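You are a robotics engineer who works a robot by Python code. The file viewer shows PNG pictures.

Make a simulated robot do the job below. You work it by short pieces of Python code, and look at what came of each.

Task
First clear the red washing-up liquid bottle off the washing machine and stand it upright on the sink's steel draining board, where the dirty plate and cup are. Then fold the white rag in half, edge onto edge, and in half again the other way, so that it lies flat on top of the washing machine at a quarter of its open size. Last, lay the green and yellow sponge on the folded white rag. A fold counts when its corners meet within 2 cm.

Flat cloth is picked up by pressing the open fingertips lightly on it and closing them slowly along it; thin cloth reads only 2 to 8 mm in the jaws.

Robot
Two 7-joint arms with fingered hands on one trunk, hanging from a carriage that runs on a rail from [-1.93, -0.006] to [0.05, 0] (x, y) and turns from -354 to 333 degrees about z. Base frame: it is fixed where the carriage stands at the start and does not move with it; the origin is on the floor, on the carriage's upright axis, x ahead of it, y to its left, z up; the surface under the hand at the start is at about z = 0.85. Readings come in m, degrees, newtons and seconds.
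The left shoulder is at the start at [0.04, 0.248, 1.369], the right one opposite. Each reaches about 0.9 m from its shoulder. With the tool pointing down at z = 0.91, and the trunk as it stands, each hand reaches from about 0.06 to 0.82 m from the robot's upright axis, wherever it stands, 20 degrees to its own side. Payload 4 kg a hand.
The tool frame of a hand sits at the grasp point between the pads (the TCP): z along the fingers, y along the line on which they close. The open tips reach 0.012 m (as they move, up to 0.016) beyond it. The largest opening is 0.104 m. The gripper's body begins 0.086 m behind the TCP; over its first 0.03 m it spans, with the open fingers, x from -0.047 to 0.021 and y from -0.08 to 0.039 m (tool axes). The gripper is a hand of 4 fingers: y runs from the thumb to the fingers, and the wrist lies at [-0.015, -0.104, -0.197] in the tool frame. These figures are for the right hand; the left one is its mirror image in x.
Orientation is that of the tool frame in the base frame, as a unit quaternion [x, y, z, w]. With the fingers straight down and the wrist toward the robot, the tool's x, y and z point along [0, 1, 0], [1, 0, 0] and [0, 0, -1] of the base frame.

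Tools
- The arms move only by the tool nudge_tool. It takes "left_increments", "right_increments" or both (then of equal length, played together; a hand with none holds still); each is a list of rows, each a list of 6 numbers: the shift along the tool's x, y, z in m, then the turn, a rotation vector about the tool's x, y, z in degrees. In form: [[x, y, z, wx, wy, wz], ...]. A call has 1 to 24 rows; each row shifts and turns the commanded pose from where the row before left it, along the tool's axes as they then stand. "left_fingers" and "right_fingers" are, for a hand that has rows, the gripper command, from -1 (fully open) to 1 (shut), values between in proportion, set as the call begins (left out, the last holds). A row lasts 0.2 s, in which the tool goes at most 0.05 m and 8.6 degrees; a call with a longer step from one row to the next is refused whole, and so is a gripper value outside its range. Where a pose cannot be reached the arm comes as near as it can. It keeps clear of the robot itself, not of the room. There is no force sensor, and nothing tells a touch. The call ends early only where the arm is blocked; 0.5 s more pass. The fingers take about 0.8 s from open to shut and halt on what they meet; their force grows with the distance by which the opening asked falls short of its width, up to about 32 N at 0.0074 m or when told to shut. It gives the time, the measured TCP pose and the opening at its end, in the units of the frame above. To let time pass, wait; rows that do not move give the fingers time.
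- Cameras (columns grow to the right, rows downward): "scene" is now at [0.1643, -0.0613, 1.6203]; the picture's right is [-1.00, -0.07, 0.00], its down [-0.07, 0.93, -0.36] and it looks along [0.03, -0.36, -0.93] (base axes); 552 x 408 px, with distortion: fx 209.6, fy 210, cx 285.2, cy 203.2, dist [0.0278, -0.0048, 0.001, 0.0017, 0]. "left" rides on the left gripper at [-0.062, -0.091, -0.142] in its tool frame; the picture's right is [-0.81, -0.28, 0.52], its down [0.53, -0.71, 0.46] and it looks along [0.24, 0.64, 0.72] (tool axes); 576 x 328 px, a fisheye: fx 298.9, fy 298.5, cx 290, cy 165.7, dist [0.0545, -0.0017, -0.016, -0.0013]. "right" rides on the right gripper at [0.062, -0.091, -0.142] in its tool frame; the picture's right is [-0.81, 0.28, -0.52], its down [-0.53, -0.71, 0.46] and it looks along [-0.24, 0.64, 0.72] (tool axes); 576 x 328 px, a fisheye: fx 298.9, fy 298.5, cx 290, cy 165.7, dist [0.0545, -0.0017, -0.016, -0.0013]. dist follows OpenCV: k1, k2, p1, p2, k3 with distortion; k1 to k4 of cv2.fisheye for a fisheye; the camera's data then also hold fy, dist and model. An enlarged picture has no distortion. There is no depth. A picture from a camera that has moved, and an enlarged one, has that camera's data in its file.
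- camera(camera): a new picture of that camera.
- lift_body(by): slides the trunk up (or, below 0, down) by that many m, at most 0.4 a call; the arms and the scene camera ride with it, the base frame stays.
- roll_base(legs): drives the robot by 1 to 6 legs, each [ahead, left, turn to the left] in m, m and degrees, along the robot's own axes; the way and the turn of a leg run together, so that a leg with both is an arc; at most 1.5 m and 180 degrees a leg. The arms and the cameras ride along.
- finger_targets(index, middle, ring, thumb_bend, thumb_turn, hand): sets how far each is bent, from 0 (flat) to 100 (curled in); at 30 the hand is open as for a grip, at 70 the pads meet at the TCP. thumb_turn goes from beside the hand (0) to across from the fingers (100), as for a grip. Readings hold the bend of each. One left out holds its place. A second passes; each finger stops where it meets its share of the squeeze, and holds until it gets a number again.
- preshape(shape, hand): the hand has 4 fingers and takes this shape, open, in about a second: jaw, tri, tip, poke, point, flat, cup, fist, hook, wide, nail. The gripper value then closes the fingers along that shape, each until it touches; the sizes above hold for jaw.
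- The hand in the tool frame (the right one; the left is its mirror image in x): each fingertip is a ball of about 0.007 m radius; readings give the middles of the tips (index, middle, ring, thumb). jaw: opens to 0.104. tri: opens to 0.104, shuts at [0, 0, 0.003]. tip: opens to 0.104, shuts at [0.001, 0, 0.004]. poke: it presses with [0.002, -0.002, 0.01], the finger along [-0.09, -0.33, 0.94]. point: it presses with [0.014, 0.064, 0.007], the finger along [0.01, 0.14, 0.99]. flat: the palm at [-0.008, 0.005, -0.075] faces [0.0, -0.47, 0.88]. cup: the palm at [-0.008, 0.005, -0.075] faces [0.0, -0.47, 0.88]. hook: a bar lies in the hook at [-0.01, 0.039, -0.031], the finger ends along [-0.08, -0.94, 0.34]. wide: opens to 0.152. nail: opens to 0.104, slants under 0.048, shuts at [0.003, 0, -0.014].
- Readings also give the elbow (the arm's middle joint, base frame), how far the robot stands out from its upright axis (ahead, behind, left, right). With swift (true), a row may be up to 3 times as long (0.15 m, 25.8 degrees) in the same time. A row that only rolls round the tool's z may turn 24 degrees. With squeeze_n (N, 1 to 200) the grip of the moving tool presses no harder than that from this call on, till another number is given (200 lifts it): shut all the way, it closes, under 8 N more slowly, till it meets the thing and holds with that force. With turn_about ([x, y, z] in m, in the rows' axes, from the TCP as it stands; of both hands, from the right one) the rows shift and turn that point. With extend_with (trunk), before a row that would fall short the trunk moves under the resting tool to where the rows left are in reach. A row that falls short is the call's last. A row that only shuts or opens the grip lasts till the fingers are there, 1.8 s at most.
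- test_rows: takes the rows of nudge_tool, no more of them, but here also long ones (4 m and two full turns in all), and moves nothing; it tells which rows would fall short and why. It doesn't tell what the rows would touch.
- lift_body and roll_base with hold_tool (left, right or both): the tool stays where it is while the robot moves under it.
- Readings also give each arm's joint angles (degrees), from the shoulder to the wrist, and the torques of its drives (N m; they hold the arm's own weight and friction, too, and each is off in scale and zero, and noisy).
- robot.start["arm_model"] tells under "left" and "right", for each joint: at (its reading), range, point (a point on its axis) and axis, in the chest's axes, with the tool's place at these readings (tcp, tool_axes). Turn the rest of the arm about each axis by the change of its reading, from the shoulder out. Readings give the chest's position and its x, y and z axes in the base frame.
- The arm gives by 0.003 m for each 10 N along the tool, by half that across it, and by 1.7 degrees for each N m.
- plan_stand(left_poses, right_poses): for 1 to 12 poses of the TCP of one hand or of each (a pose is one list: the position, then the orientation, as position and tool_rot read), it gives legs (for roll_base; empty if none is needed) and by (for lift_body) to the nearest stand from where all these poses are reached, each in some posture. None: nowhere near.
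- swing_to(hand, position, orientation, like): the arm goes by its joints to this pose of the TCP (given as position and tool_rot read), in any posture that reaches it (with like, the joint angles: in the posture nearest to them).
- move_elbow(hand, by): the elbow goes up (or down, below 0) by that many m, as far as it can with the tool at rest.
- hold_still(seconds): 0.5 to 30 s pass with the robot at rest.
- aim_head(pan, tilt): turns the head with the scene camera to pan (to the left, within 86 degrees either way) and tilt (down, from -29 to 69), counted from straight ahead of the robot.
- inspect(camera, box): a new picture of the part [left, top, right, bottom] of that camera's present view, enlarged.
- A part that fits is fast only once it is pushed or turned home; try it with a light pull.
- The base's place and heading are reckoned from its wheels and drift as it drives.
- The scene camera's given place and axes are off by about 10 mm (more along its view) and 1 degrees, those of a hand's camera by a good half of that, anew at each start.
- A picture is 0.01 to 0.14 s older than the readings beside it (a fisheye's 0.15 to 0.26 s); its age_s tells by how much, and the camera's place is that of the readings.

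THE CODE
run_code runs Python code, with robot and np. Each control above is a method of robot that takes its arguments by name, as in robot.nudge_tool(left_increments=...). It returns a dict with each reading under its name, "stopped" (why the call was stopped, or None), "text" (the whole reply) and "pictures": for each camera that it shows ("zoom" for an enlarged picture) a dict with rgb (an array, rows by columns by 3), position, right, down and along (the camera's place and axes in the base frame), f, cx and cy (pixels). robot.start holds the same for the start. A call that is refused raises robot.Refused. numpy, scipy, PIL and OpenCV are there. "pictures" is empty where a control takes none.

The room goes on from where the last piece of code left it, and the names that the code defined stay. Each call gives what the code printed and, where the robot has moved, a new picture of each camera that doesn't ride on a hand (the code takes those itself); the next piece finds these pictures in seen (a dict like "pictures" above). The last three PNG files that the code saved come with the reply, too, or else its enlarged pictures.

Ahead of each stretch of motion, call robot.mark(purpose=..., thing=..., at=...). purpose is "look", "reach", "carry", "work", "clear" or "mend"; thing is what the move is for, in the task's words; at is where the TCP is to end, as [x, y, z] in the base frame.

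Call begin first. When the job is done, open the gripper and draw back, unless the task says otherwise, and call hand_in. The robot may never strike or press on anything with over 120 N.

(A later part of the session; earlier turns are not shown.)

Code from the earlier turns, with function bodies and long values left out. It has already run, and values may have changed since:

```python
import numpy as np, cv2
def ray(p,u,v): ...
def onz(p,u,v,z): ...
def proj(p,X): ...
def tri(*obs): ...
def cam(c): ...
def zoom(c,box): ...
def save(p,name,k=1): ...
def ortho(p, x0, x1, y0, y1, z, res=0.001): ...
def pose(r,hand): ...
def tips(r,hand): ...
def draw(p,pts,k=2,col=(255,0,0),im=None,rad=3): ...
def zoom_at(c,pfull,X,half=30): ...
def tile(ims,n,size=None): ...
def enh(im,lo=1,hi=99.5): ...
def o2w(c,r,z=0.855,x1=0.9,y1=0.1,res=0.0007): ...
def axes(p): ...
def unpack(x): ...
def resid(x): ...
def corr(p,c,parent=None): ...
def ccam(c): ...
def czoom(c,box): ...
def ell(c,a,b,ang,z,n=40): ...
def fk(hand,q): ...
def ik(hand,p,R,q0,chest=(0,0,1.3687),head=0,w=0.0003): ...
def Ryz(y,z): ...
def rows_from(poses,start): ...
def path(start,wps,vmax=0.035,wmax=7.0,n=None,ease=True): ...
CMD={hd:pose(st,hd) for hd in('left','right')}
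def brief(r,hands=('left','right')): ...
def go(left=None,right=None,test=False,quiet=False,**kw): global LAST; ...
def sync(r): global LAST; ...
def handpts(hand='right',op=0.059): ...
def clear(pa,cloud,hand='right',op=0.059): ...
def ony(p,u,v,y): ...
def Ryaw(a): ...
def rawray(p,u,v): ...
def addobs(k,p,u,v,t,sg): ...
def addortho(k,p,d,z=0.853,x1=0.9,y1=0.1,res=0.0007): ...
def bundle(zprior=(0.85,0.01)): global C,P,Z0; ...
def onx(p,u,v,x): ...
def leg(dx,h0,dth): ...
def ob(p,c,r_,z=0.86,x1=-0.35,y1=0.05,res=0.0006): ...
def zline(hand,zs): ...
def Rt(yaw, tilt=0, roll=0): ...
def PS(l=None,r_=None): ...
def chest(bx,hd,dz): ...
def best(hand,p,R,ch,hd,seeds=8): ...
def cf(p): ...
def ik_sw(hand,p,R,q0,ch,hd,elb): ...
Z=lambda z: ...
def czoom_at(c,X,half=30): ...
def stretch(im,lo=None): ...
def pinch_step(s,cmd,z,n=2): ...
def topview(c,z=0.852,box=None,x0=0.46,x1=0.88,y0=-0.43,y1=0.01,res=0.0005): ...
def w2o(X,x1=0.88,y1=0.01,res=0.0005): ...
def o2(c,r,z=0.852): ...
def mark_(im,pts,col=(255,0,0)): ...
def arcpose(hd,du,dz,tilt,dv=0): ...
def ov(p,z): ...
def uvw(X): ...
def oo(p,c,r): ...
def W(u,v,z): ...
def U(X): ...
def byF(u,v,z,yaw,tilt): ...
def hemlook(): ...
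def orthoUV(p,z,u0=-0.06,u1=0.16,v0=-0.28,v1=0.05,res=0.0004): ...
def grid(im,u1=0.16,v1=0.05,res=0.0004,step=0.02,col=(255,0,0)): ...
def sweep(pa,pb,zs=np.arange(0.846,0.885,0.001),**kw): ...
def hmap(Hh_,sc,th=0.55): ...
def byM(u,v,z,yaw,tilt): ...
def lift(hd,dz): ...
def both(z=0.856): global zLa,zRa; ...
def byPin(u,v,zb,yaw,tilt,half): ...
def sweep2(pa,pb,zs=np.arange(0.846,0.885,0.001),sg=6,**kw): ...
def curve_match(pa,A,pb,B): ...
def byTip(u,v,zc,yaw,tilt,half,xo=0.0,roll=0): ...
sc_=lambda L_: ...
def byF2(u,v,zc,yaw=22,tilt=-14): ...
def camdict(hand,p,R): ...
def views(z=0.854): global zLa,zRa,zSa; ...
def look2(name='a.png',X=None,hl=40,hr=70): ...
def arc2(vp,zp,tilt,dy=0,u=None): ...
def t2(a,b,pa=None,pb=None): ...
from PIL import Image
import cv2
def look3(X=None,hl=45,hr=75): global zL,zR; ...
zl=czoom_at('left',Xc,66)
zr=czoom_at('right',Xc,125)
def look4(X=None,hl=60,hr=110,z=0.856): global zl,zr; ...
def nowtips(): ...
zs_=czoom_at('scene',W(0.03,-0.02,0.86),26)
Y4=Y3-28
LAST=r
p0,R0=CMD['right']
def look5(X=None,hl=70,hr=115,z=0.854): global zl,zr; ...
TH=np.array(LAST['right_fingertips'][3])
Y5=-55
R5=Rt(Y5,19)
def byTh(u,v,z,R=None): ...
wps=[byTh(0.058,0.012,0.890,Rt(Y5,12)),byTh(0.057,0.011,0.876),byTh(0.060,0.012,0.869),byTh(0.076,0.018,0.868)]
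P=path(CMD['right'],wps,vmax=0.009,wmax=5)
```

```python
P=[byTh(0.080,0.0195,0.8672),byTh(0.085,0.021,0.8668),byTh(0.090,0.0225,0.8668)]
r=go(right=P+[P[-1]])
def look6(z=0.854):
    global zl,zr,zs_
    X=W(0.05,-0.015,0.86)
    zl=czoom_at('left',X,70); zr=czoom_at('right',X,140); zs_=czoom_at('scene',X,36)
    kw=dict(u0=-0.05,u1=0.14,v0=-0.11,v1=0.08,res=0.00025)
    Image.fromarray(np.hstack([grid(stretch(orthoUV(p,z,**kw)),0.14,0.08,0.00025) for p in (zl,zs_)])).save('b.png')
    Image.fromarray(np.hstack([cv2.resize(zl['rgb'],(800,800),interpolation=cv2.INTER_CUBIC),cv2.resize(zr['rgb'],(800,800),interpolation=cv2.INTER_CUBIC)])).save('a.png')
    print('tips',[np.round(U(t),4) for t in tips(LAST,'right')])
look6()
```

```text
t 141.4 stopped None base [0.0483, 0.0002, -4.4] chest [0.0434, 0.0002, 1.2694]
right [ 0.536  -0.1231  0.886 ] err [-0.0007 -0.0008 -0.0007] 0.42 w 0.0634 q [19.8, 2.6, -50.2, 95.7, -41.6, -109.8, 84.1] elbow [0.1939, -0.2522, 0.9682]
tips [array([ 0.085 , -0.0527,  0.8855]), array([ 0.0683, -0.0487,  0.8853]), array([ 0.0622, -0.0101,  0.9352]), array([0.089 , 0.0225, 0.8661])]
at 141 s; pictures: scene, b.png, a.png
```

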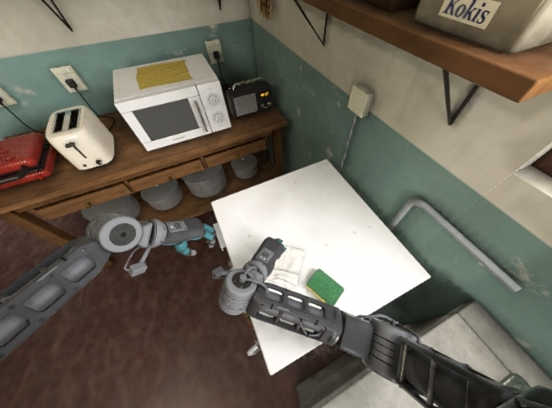

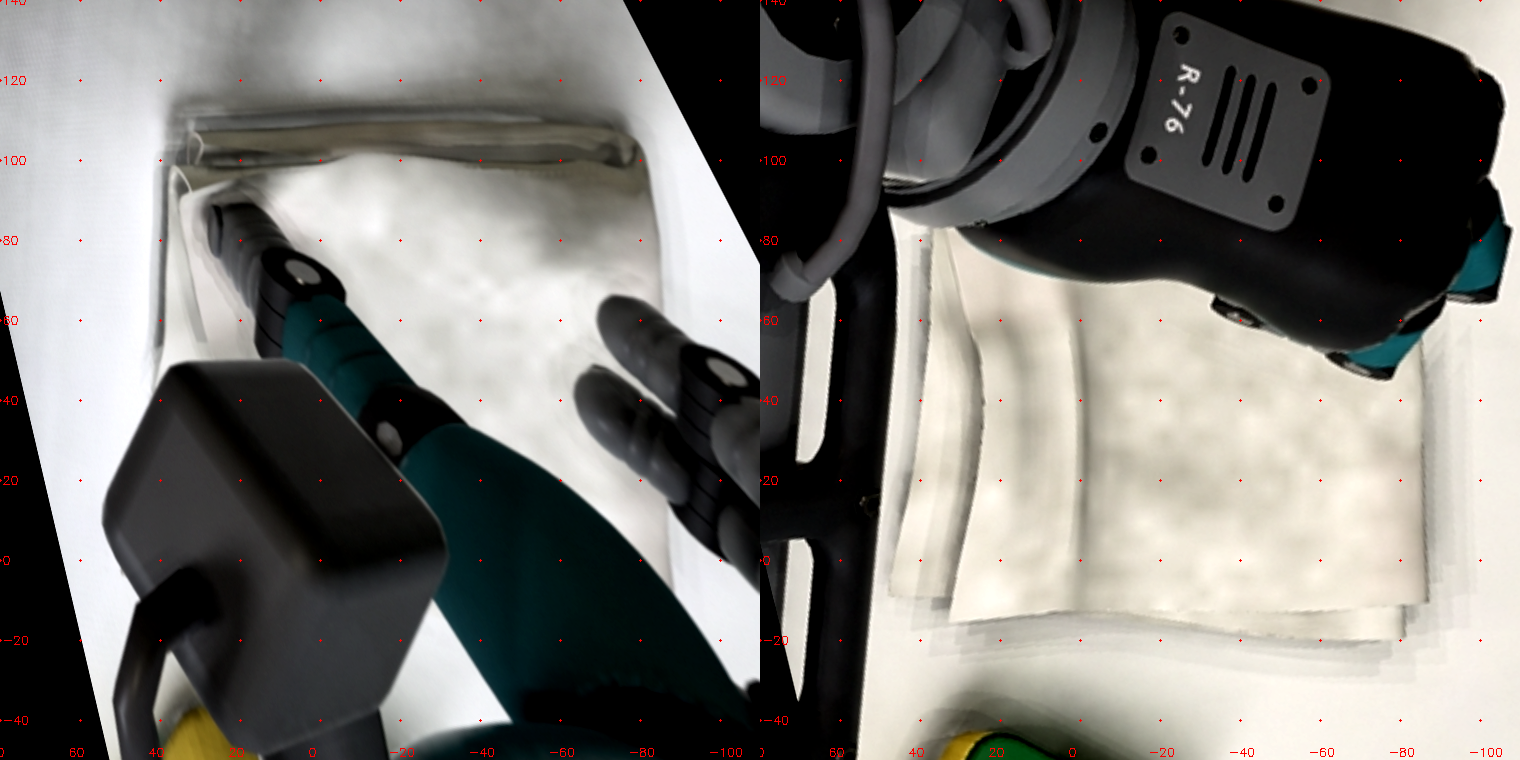

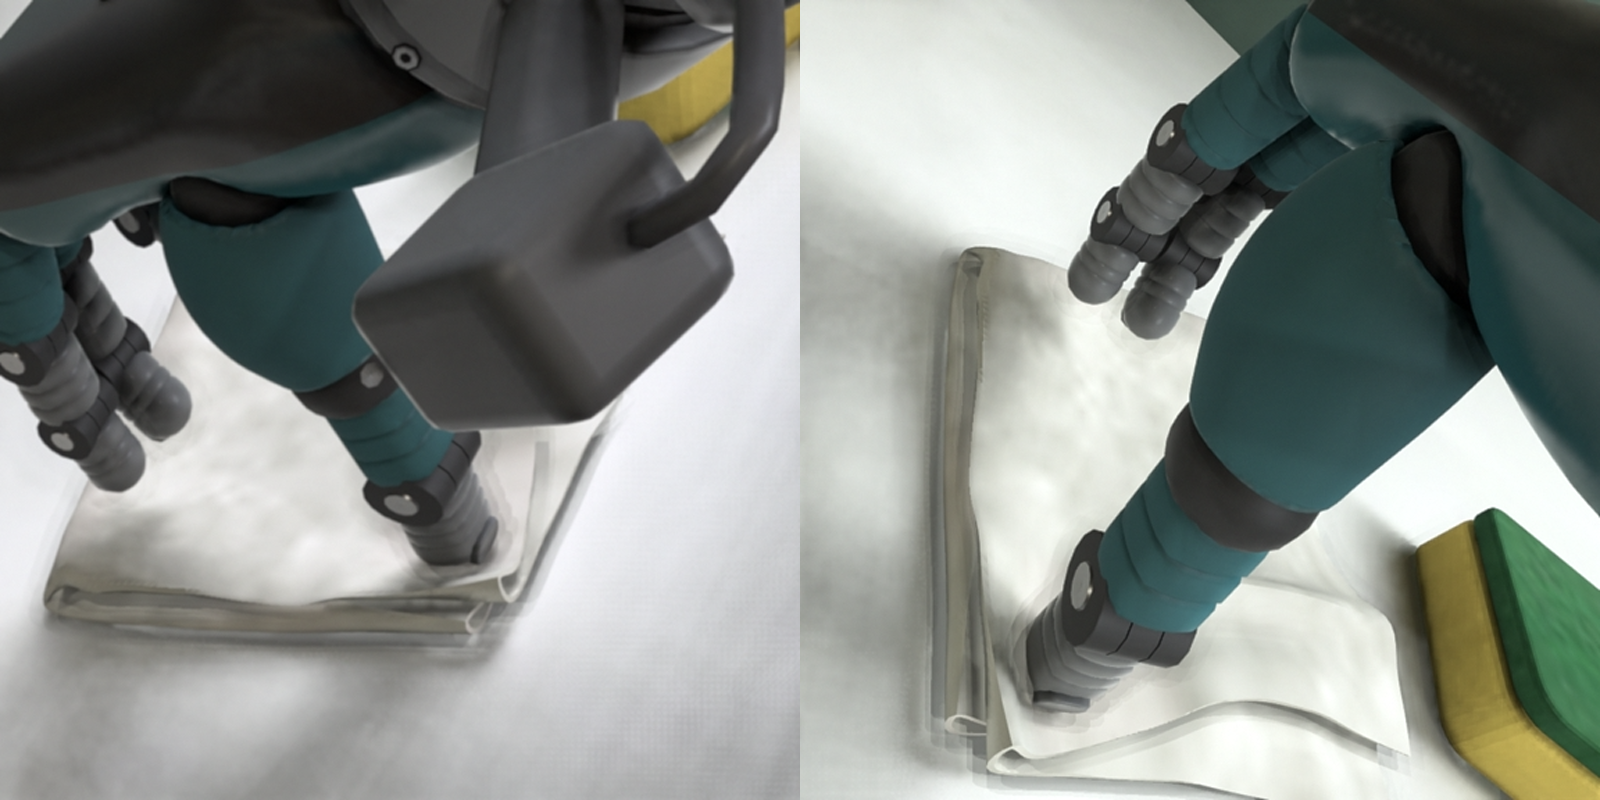

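```python
wps=[byTh(0.090,0.0225,0.876),byTh(0.078,0.028,0.887),byTh(0.02,0.041,0.884),byTh(-0.001,0.0425,0.871),byTh(-0.002,0.0425,0.864)]
P=path(CMD['right'],wps,vmax=0.02,wmax=5)
print(len(P))
robot.mark(purpose='mend',thing='white rag',at=[float(x) for x in P[-1][0]])
r=go(right=P+[P[-1]])
def look7(X=None,hl=30,hr=45):
    global zl,zr,zs_
    X=W(-0.005,0.035,0.853) if X is None else X
    zl=czoom_at('left',X,hl); zr=czoom_at('right',X,hr)
    Image.fromarray(np.hstack([cv2.resize(p['rgb'],(800,800),interpolation=cv2.INTER_CUBIC) for p in (zl,zr)])).save('c.png')
look6(); look7()
```

```text
8
t 143.5 stopped None base [0.0483, 0.0002, -4.4] chest [0.0432, 0.0004, 1.2699]
right [ 0.4605 -0.1802  0.8818] err [-0.0019 -0.     -0.0021] 0.11 w 0.0634 q [5.0, 11.2, -46.0, 113.9, -47.5, -108.9, 79.4] elbow [0.1104, -0.298, 0.9533]
tips [array([-0.0072, -0.0313,  0.8812]), array([-0.0239, -0.0272,  0.8812]), array([-0.0296,  0.0114,  0.9311]), array([-0.0033,  0.0439,  0.8618])]
at 144 s; pictures: scene, b.png, a.png, c.png
```

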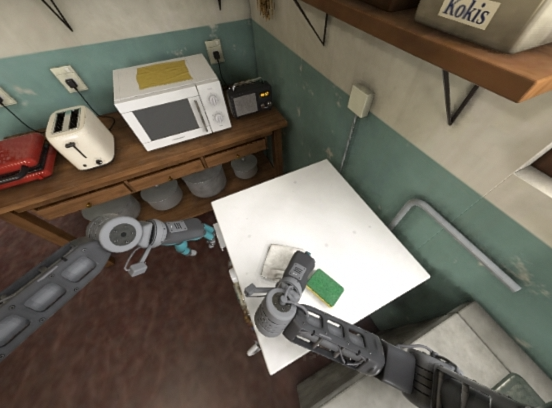

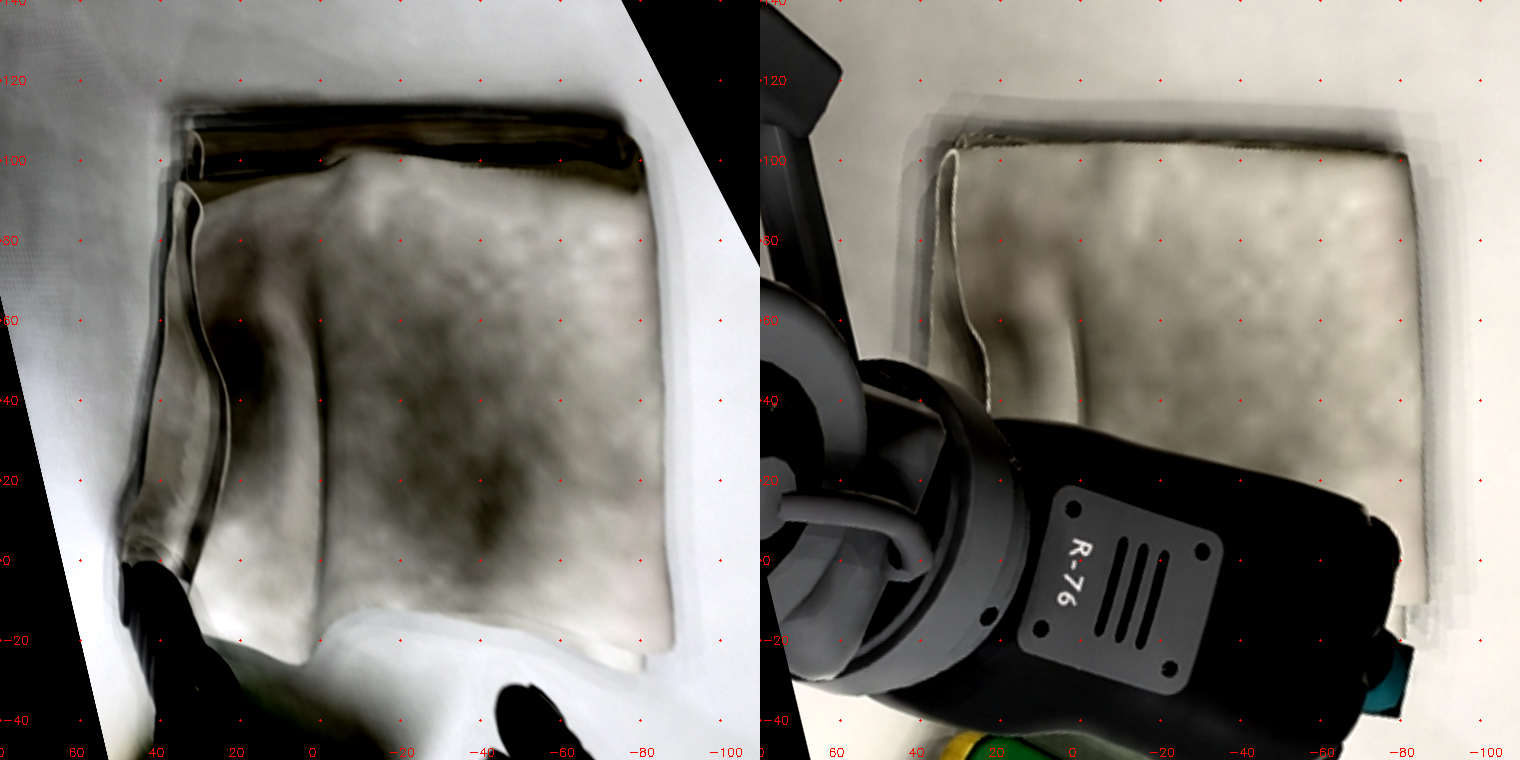

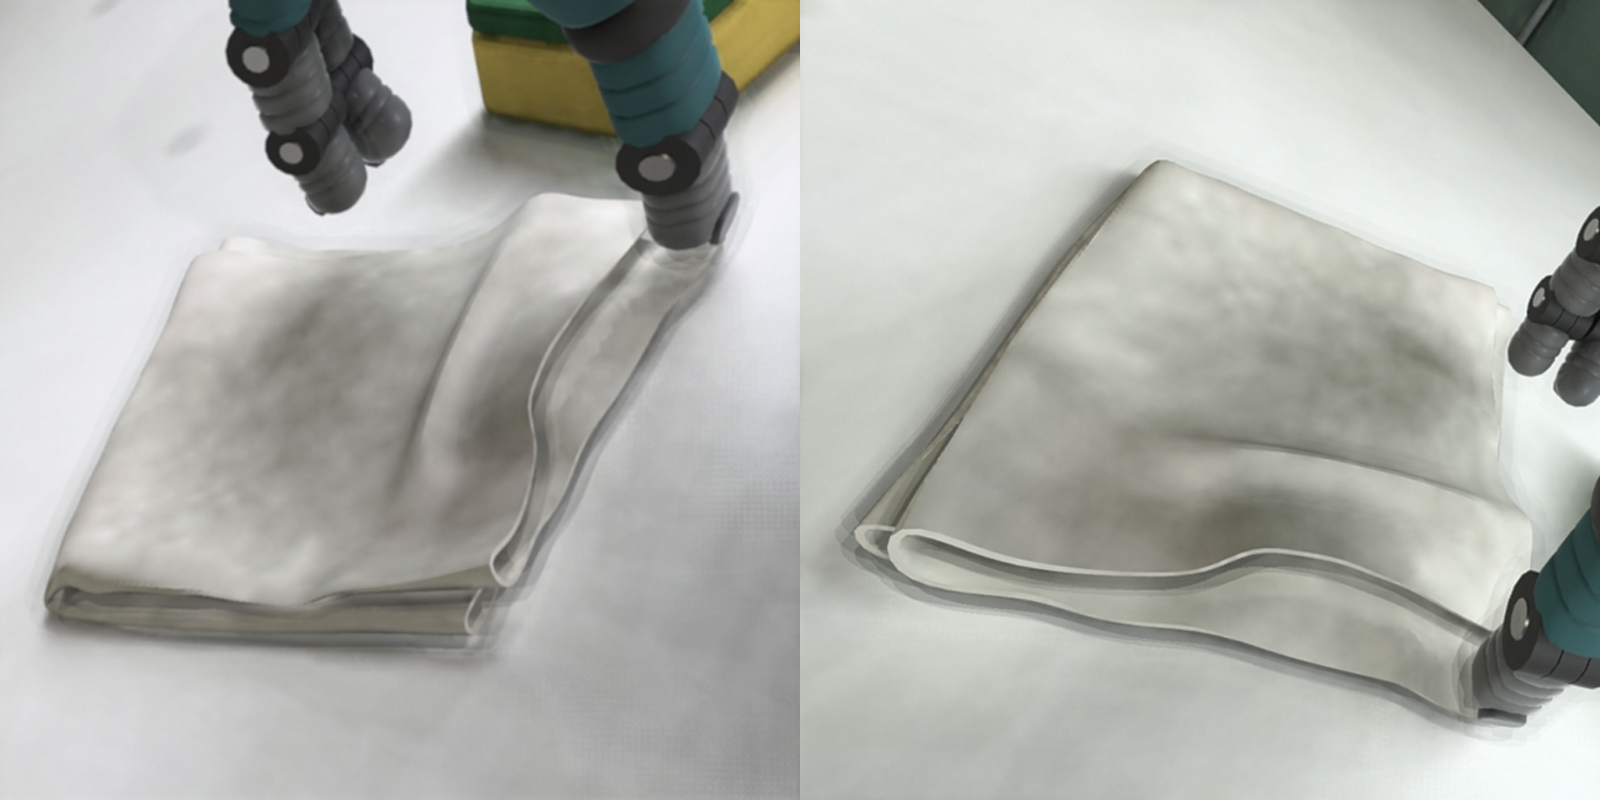

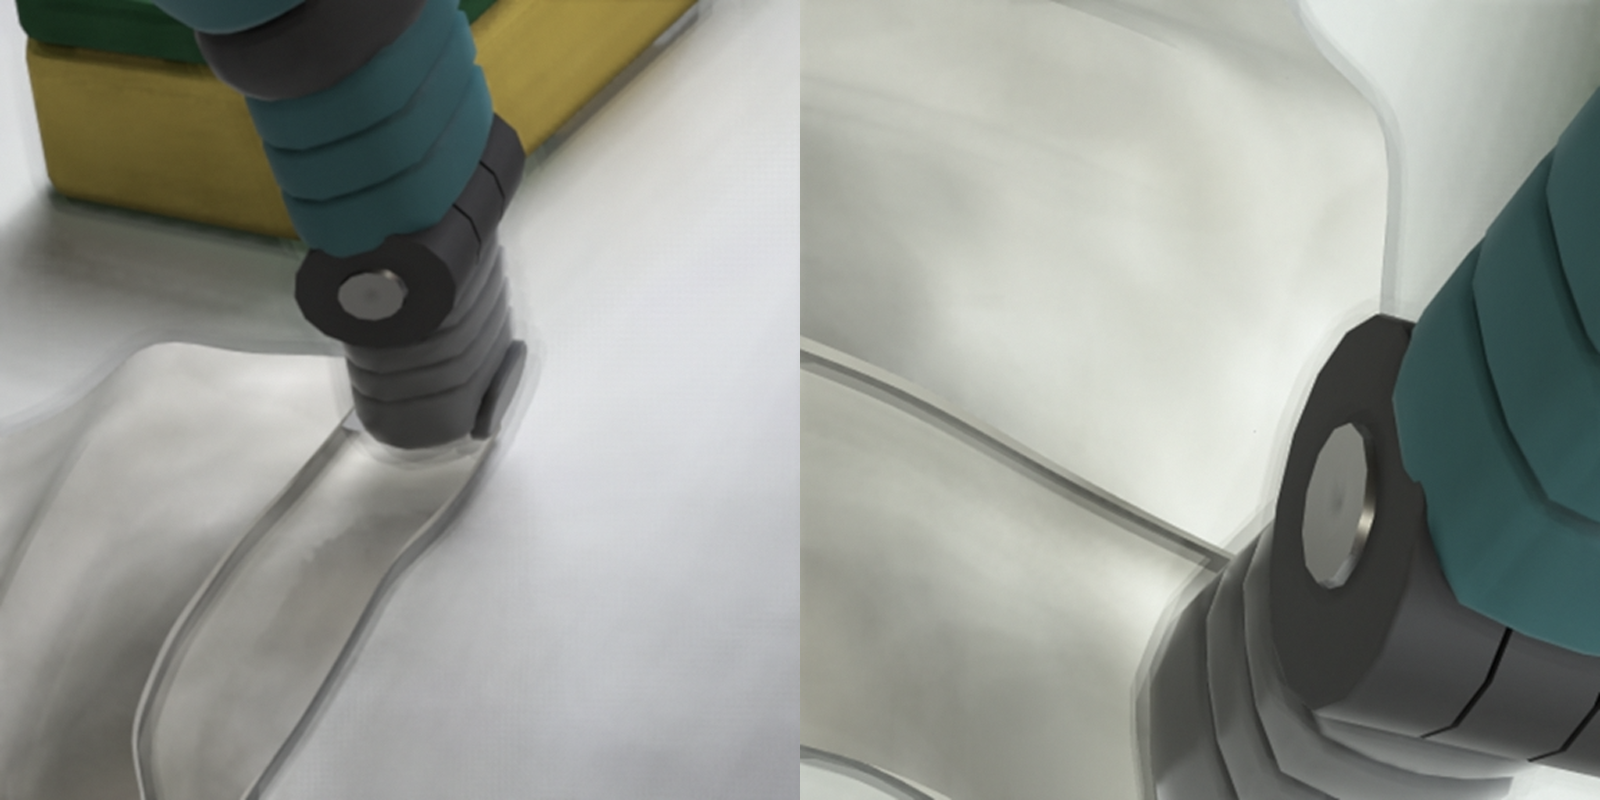

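```python
P=[byTh(-0.001,0.0415,0.861),byTh(-0.001,0.0415,0.8592),byTh(-0.001,0.0415,0.8592),byTh(-0.0025,0.0385,0.8592),byTh(-0.004,0.0355,0.8592),byTh(-0.0055,0.0325,0.8592)]
r=go(right=P+[P[-1]])
look6(); look7()
```

```text
t 145.1 stopped None base [0.0483, 0.0003, -4.4] chest [0.0434, 0.0001, 1.2699]
right [ 0.4664 -0.1902  0.8786] err [-0.0014 -0.001  -0.0005] 0.11 w 0.0641 q [5.1, 11.9, -44.8, 113.3, -46.5, -107.5, 79.5] elbow [0.1127, -0.2997, 0.9483]
tips [array([-0.0111, -0.0422,  0.878 ]), array([-0.0278, -0.0381,  0.878 ]), array([-0.0335,  0.0005,  0.9279]), array([-0.0075,  0.034 ,  0.859 ])]
at 145 s; pictures: scene, b.png, a.png, c.png
```

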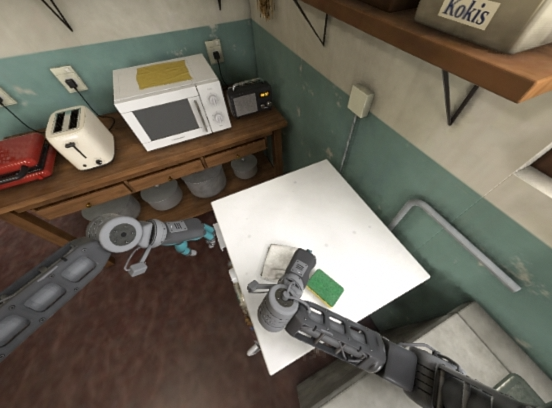

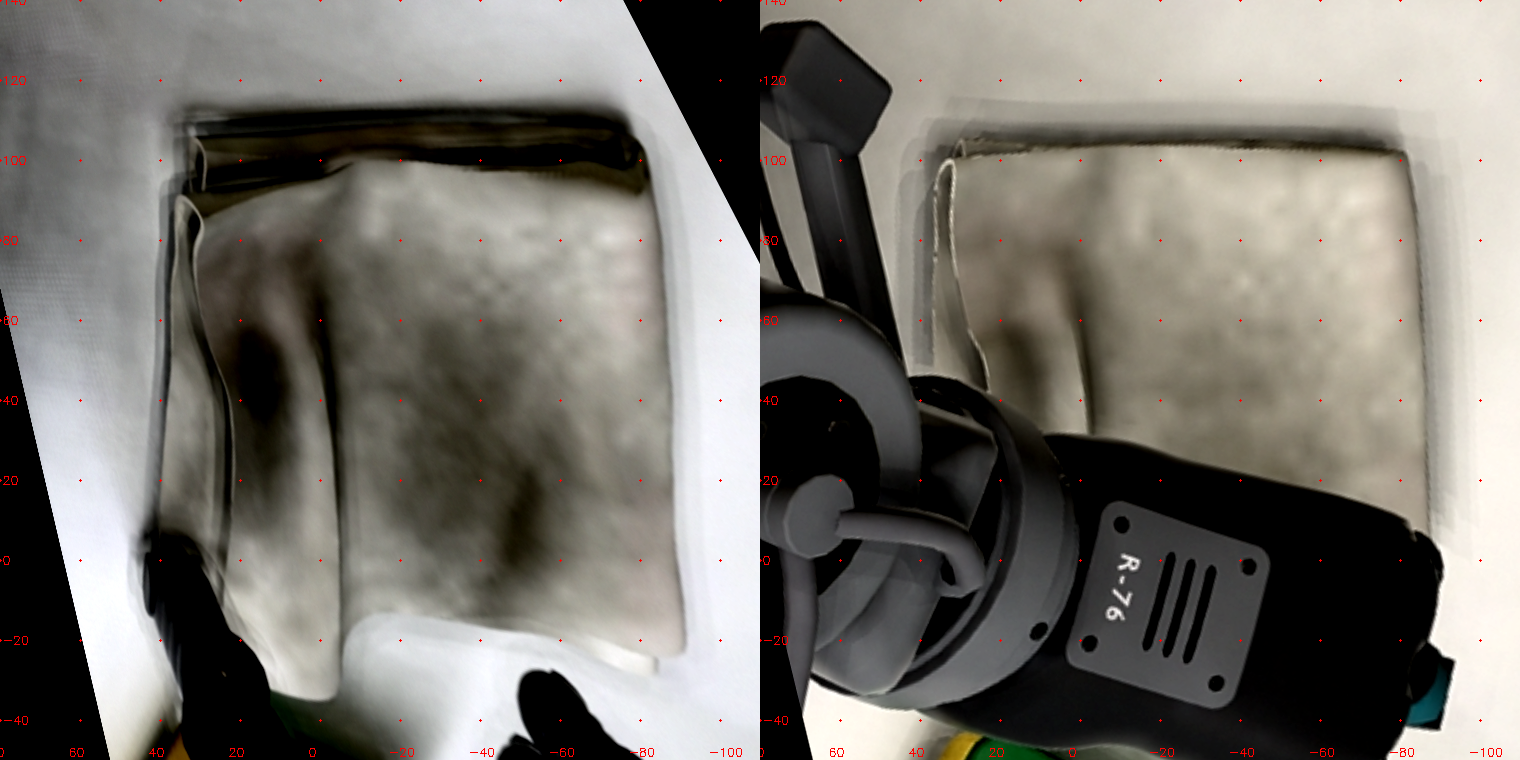

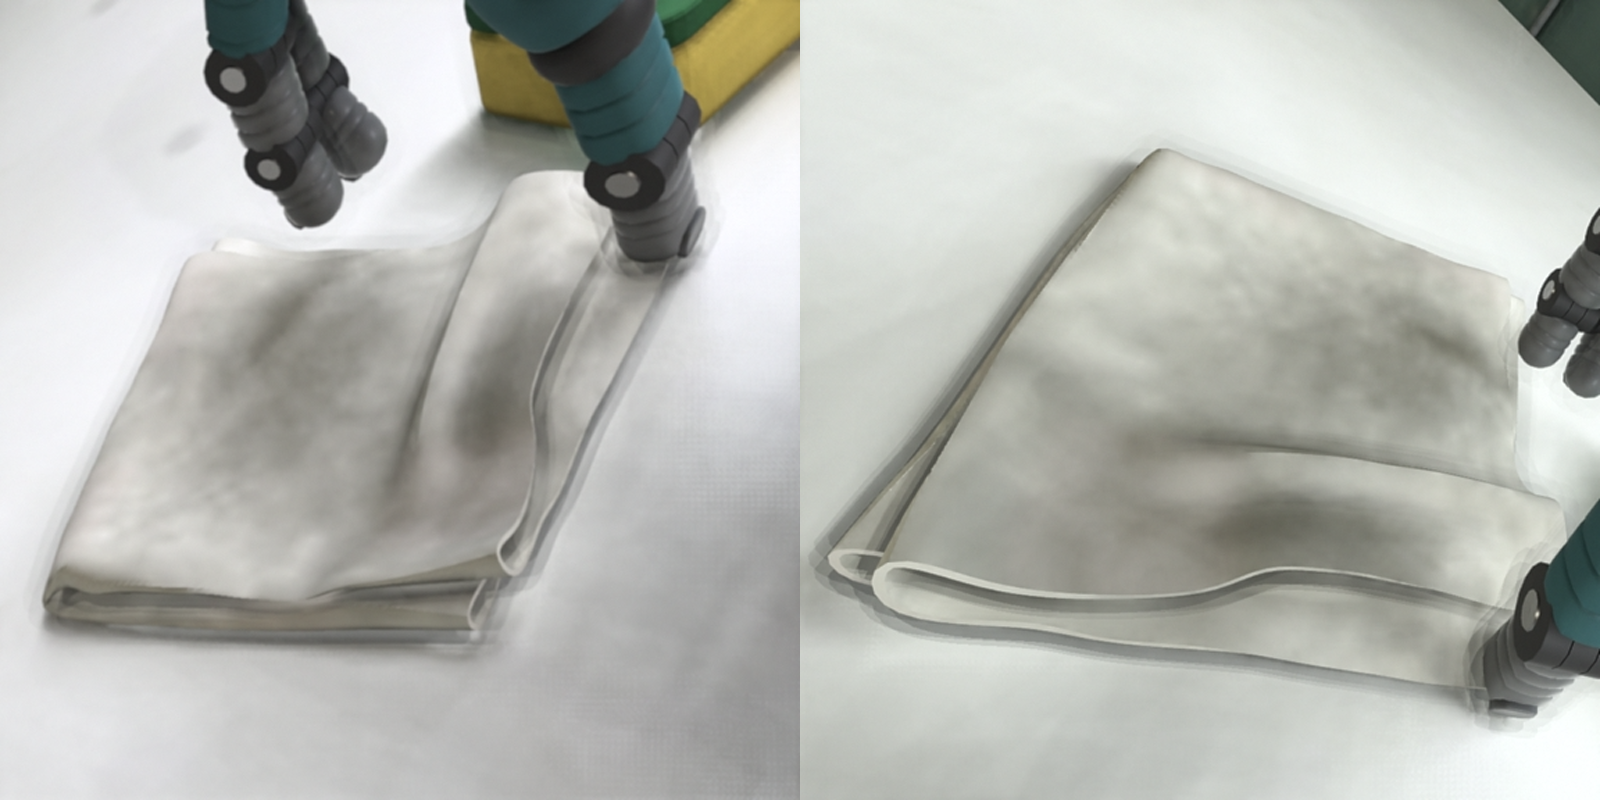

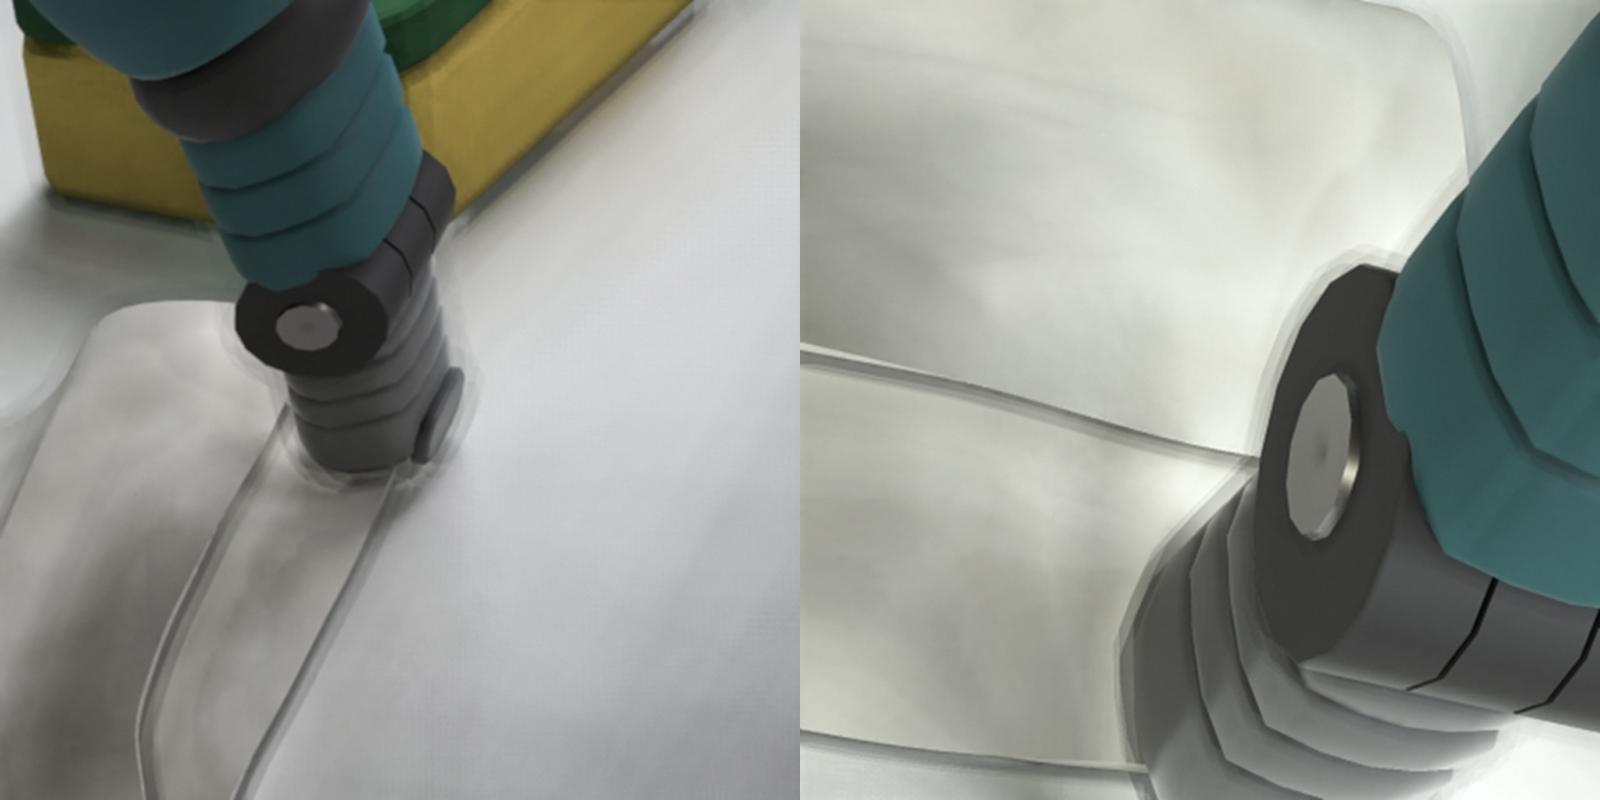

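```python
wps=[byTh(-0.0055,0.0325,0.868),byTh(-0.0055,0.0335,0.892)]
P=path(CMD['right'],wps,vmax=0.011,wmax=5)
r=go(right=P+[P[-1]])
look6(); look7()
```

```text
t 146.2 stopped None base [0.0483, 0.0002, -4.4] chest [0.0434, 0.0001, 1.2699]
right [ 0.4666 -0.1894  0.9119] err [-0.0005 -0.0008 -0.    ] 0.12 w 0.0638 q [6.6, 11.2, -44.4, 117.1, -47.2, -110.9, 75.1] elbow [0.1195, -0.2966, 0.9518]
tips [array([-0.0104, -0.0418,  0.9113]), array([-0.0271, -0.0378,  0.9113]), array([-0.0327,  0.0008,  0.9613]), array([-0.0072,  0.0331,  0.892 ])]
at 146 s; pictures: scene, b.png, a.png, c.png
```

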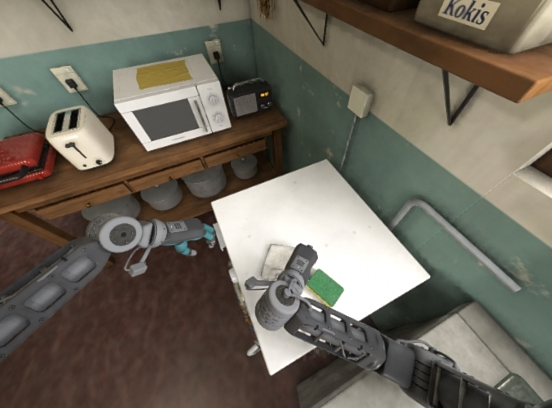

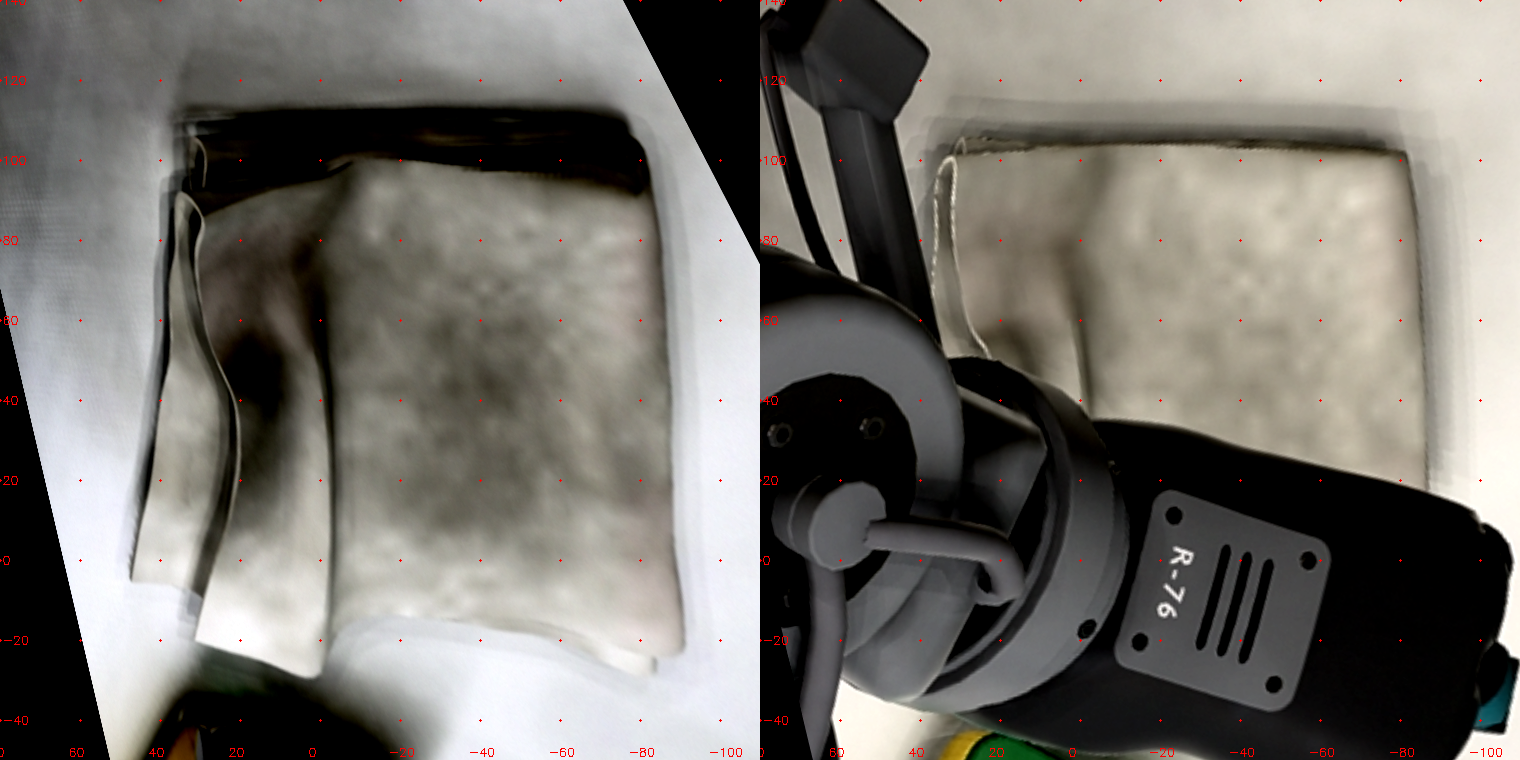

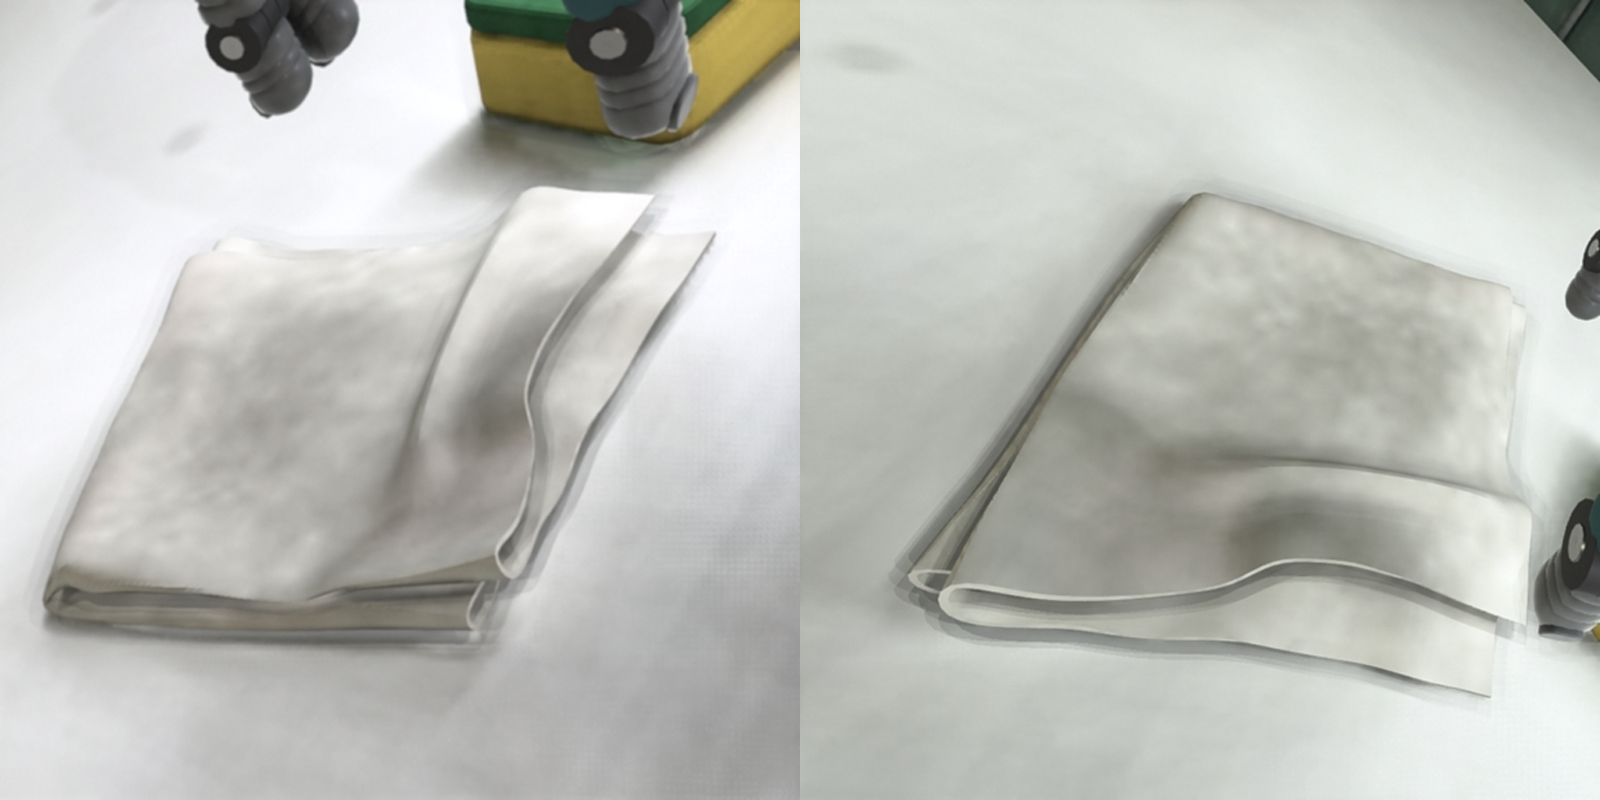

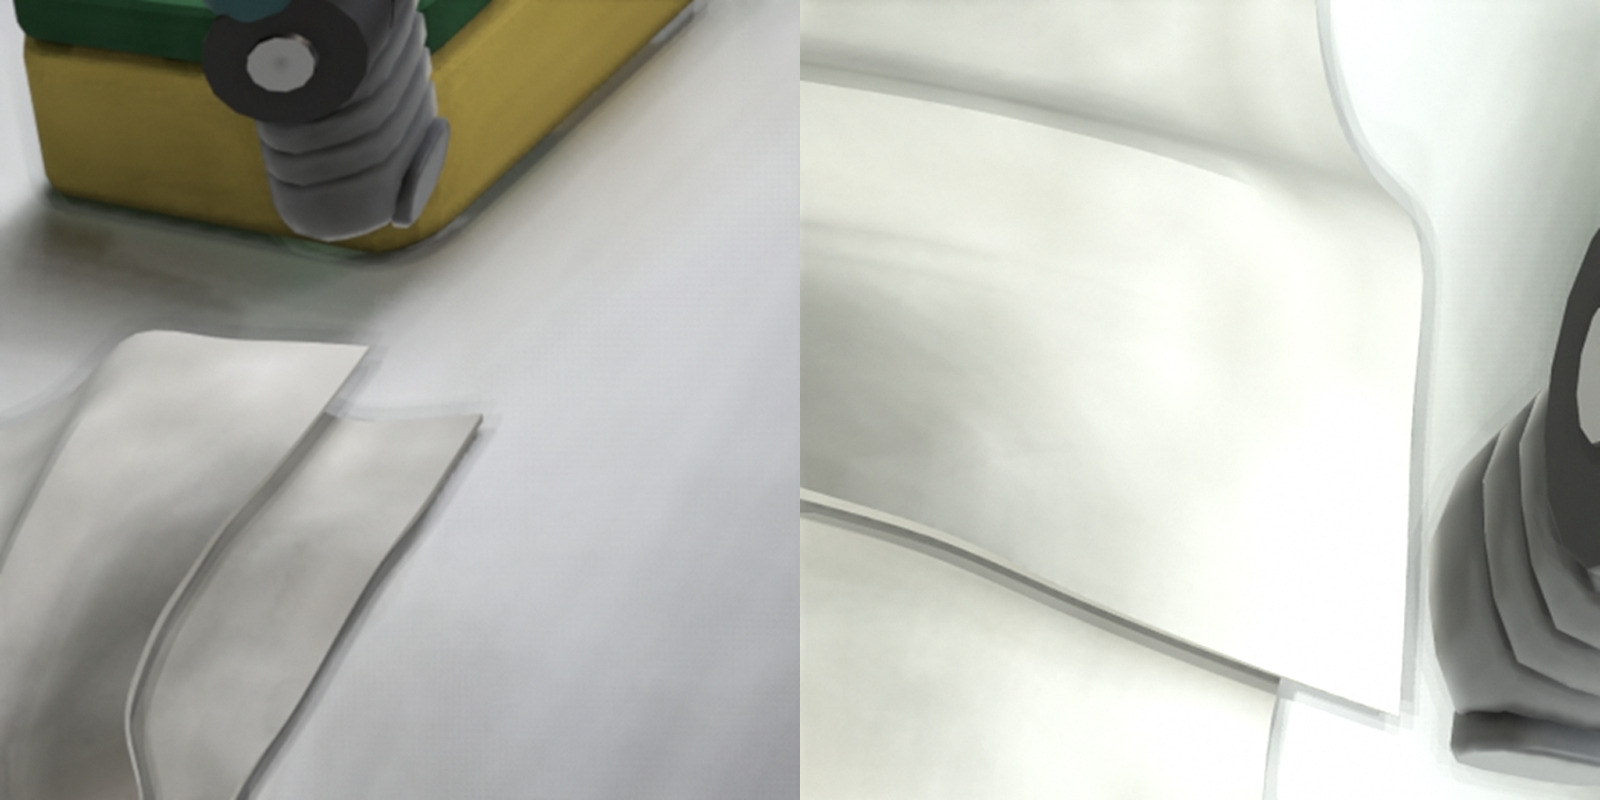

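```python
wps=[byTh(-0.002,0.008,0.886),byTh(-0.001,-0.002,0.874),byTh(0.001,0.000,0.868),byTh(0.007,0.009,0.8655)]
P=path(CMD['right'],wps,vmax=0.009,wmax=5)
print(len(P))
robot.mark(purpose='mend',thing='white rag',at=[float(x) for x in P[-1][0]])
r=go(right=P+[P[-1]])
look6(); look7()
```

```text
8
t 148.2 stopped None base [0.0483, 0.0002, -4.5] chest [0.0434, 0.0001, 1.2696]
right [ 0.4924 -0.1962  0.8833] err [-0.0015 -0.0015 -0.0021] 0.11 w 0.0636 q [8.1, 10.7, -42.8, 110.4, -44.9, -106.2, 78.0] elbow [0.1311, -0.297, 0.9525]
tips [array([ 0.0009, -0.066 ,  0.8827]), array([-0.0158, -0.062 ,  0.8827]), array([-0.0215, -0.0233,  0.9326]), array([0.0041, 0.0089, 0.8633])]
Traceback (most recent call last):
  File "code123", line 10, in look7
    zl=czoom_at('left',X,hl); zr=czoom_at('right',X,hr)
                                 ~~~~~~~~^^^^^^^^^^^^^^
  File "code38", line 5, in czoom_at
    return czoom(c,b)
  File "code8", line 13, in czoom
    par=cam(c); return corr(zoom(c,box),c,par)
                            ~~~~^^^^^^^
  File "code2", line 36, in zoom
    def zoom(c,box): return robot.inspect(camera=c,box=box)['pictures']['zoom']
                            ~~~~~~~~~~~~~^^^^^^^^^^^^^^^^^^
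Refused: 354 is not a number from 0 to 328
at 148 s; pictures: scene, b.png, a.png
```

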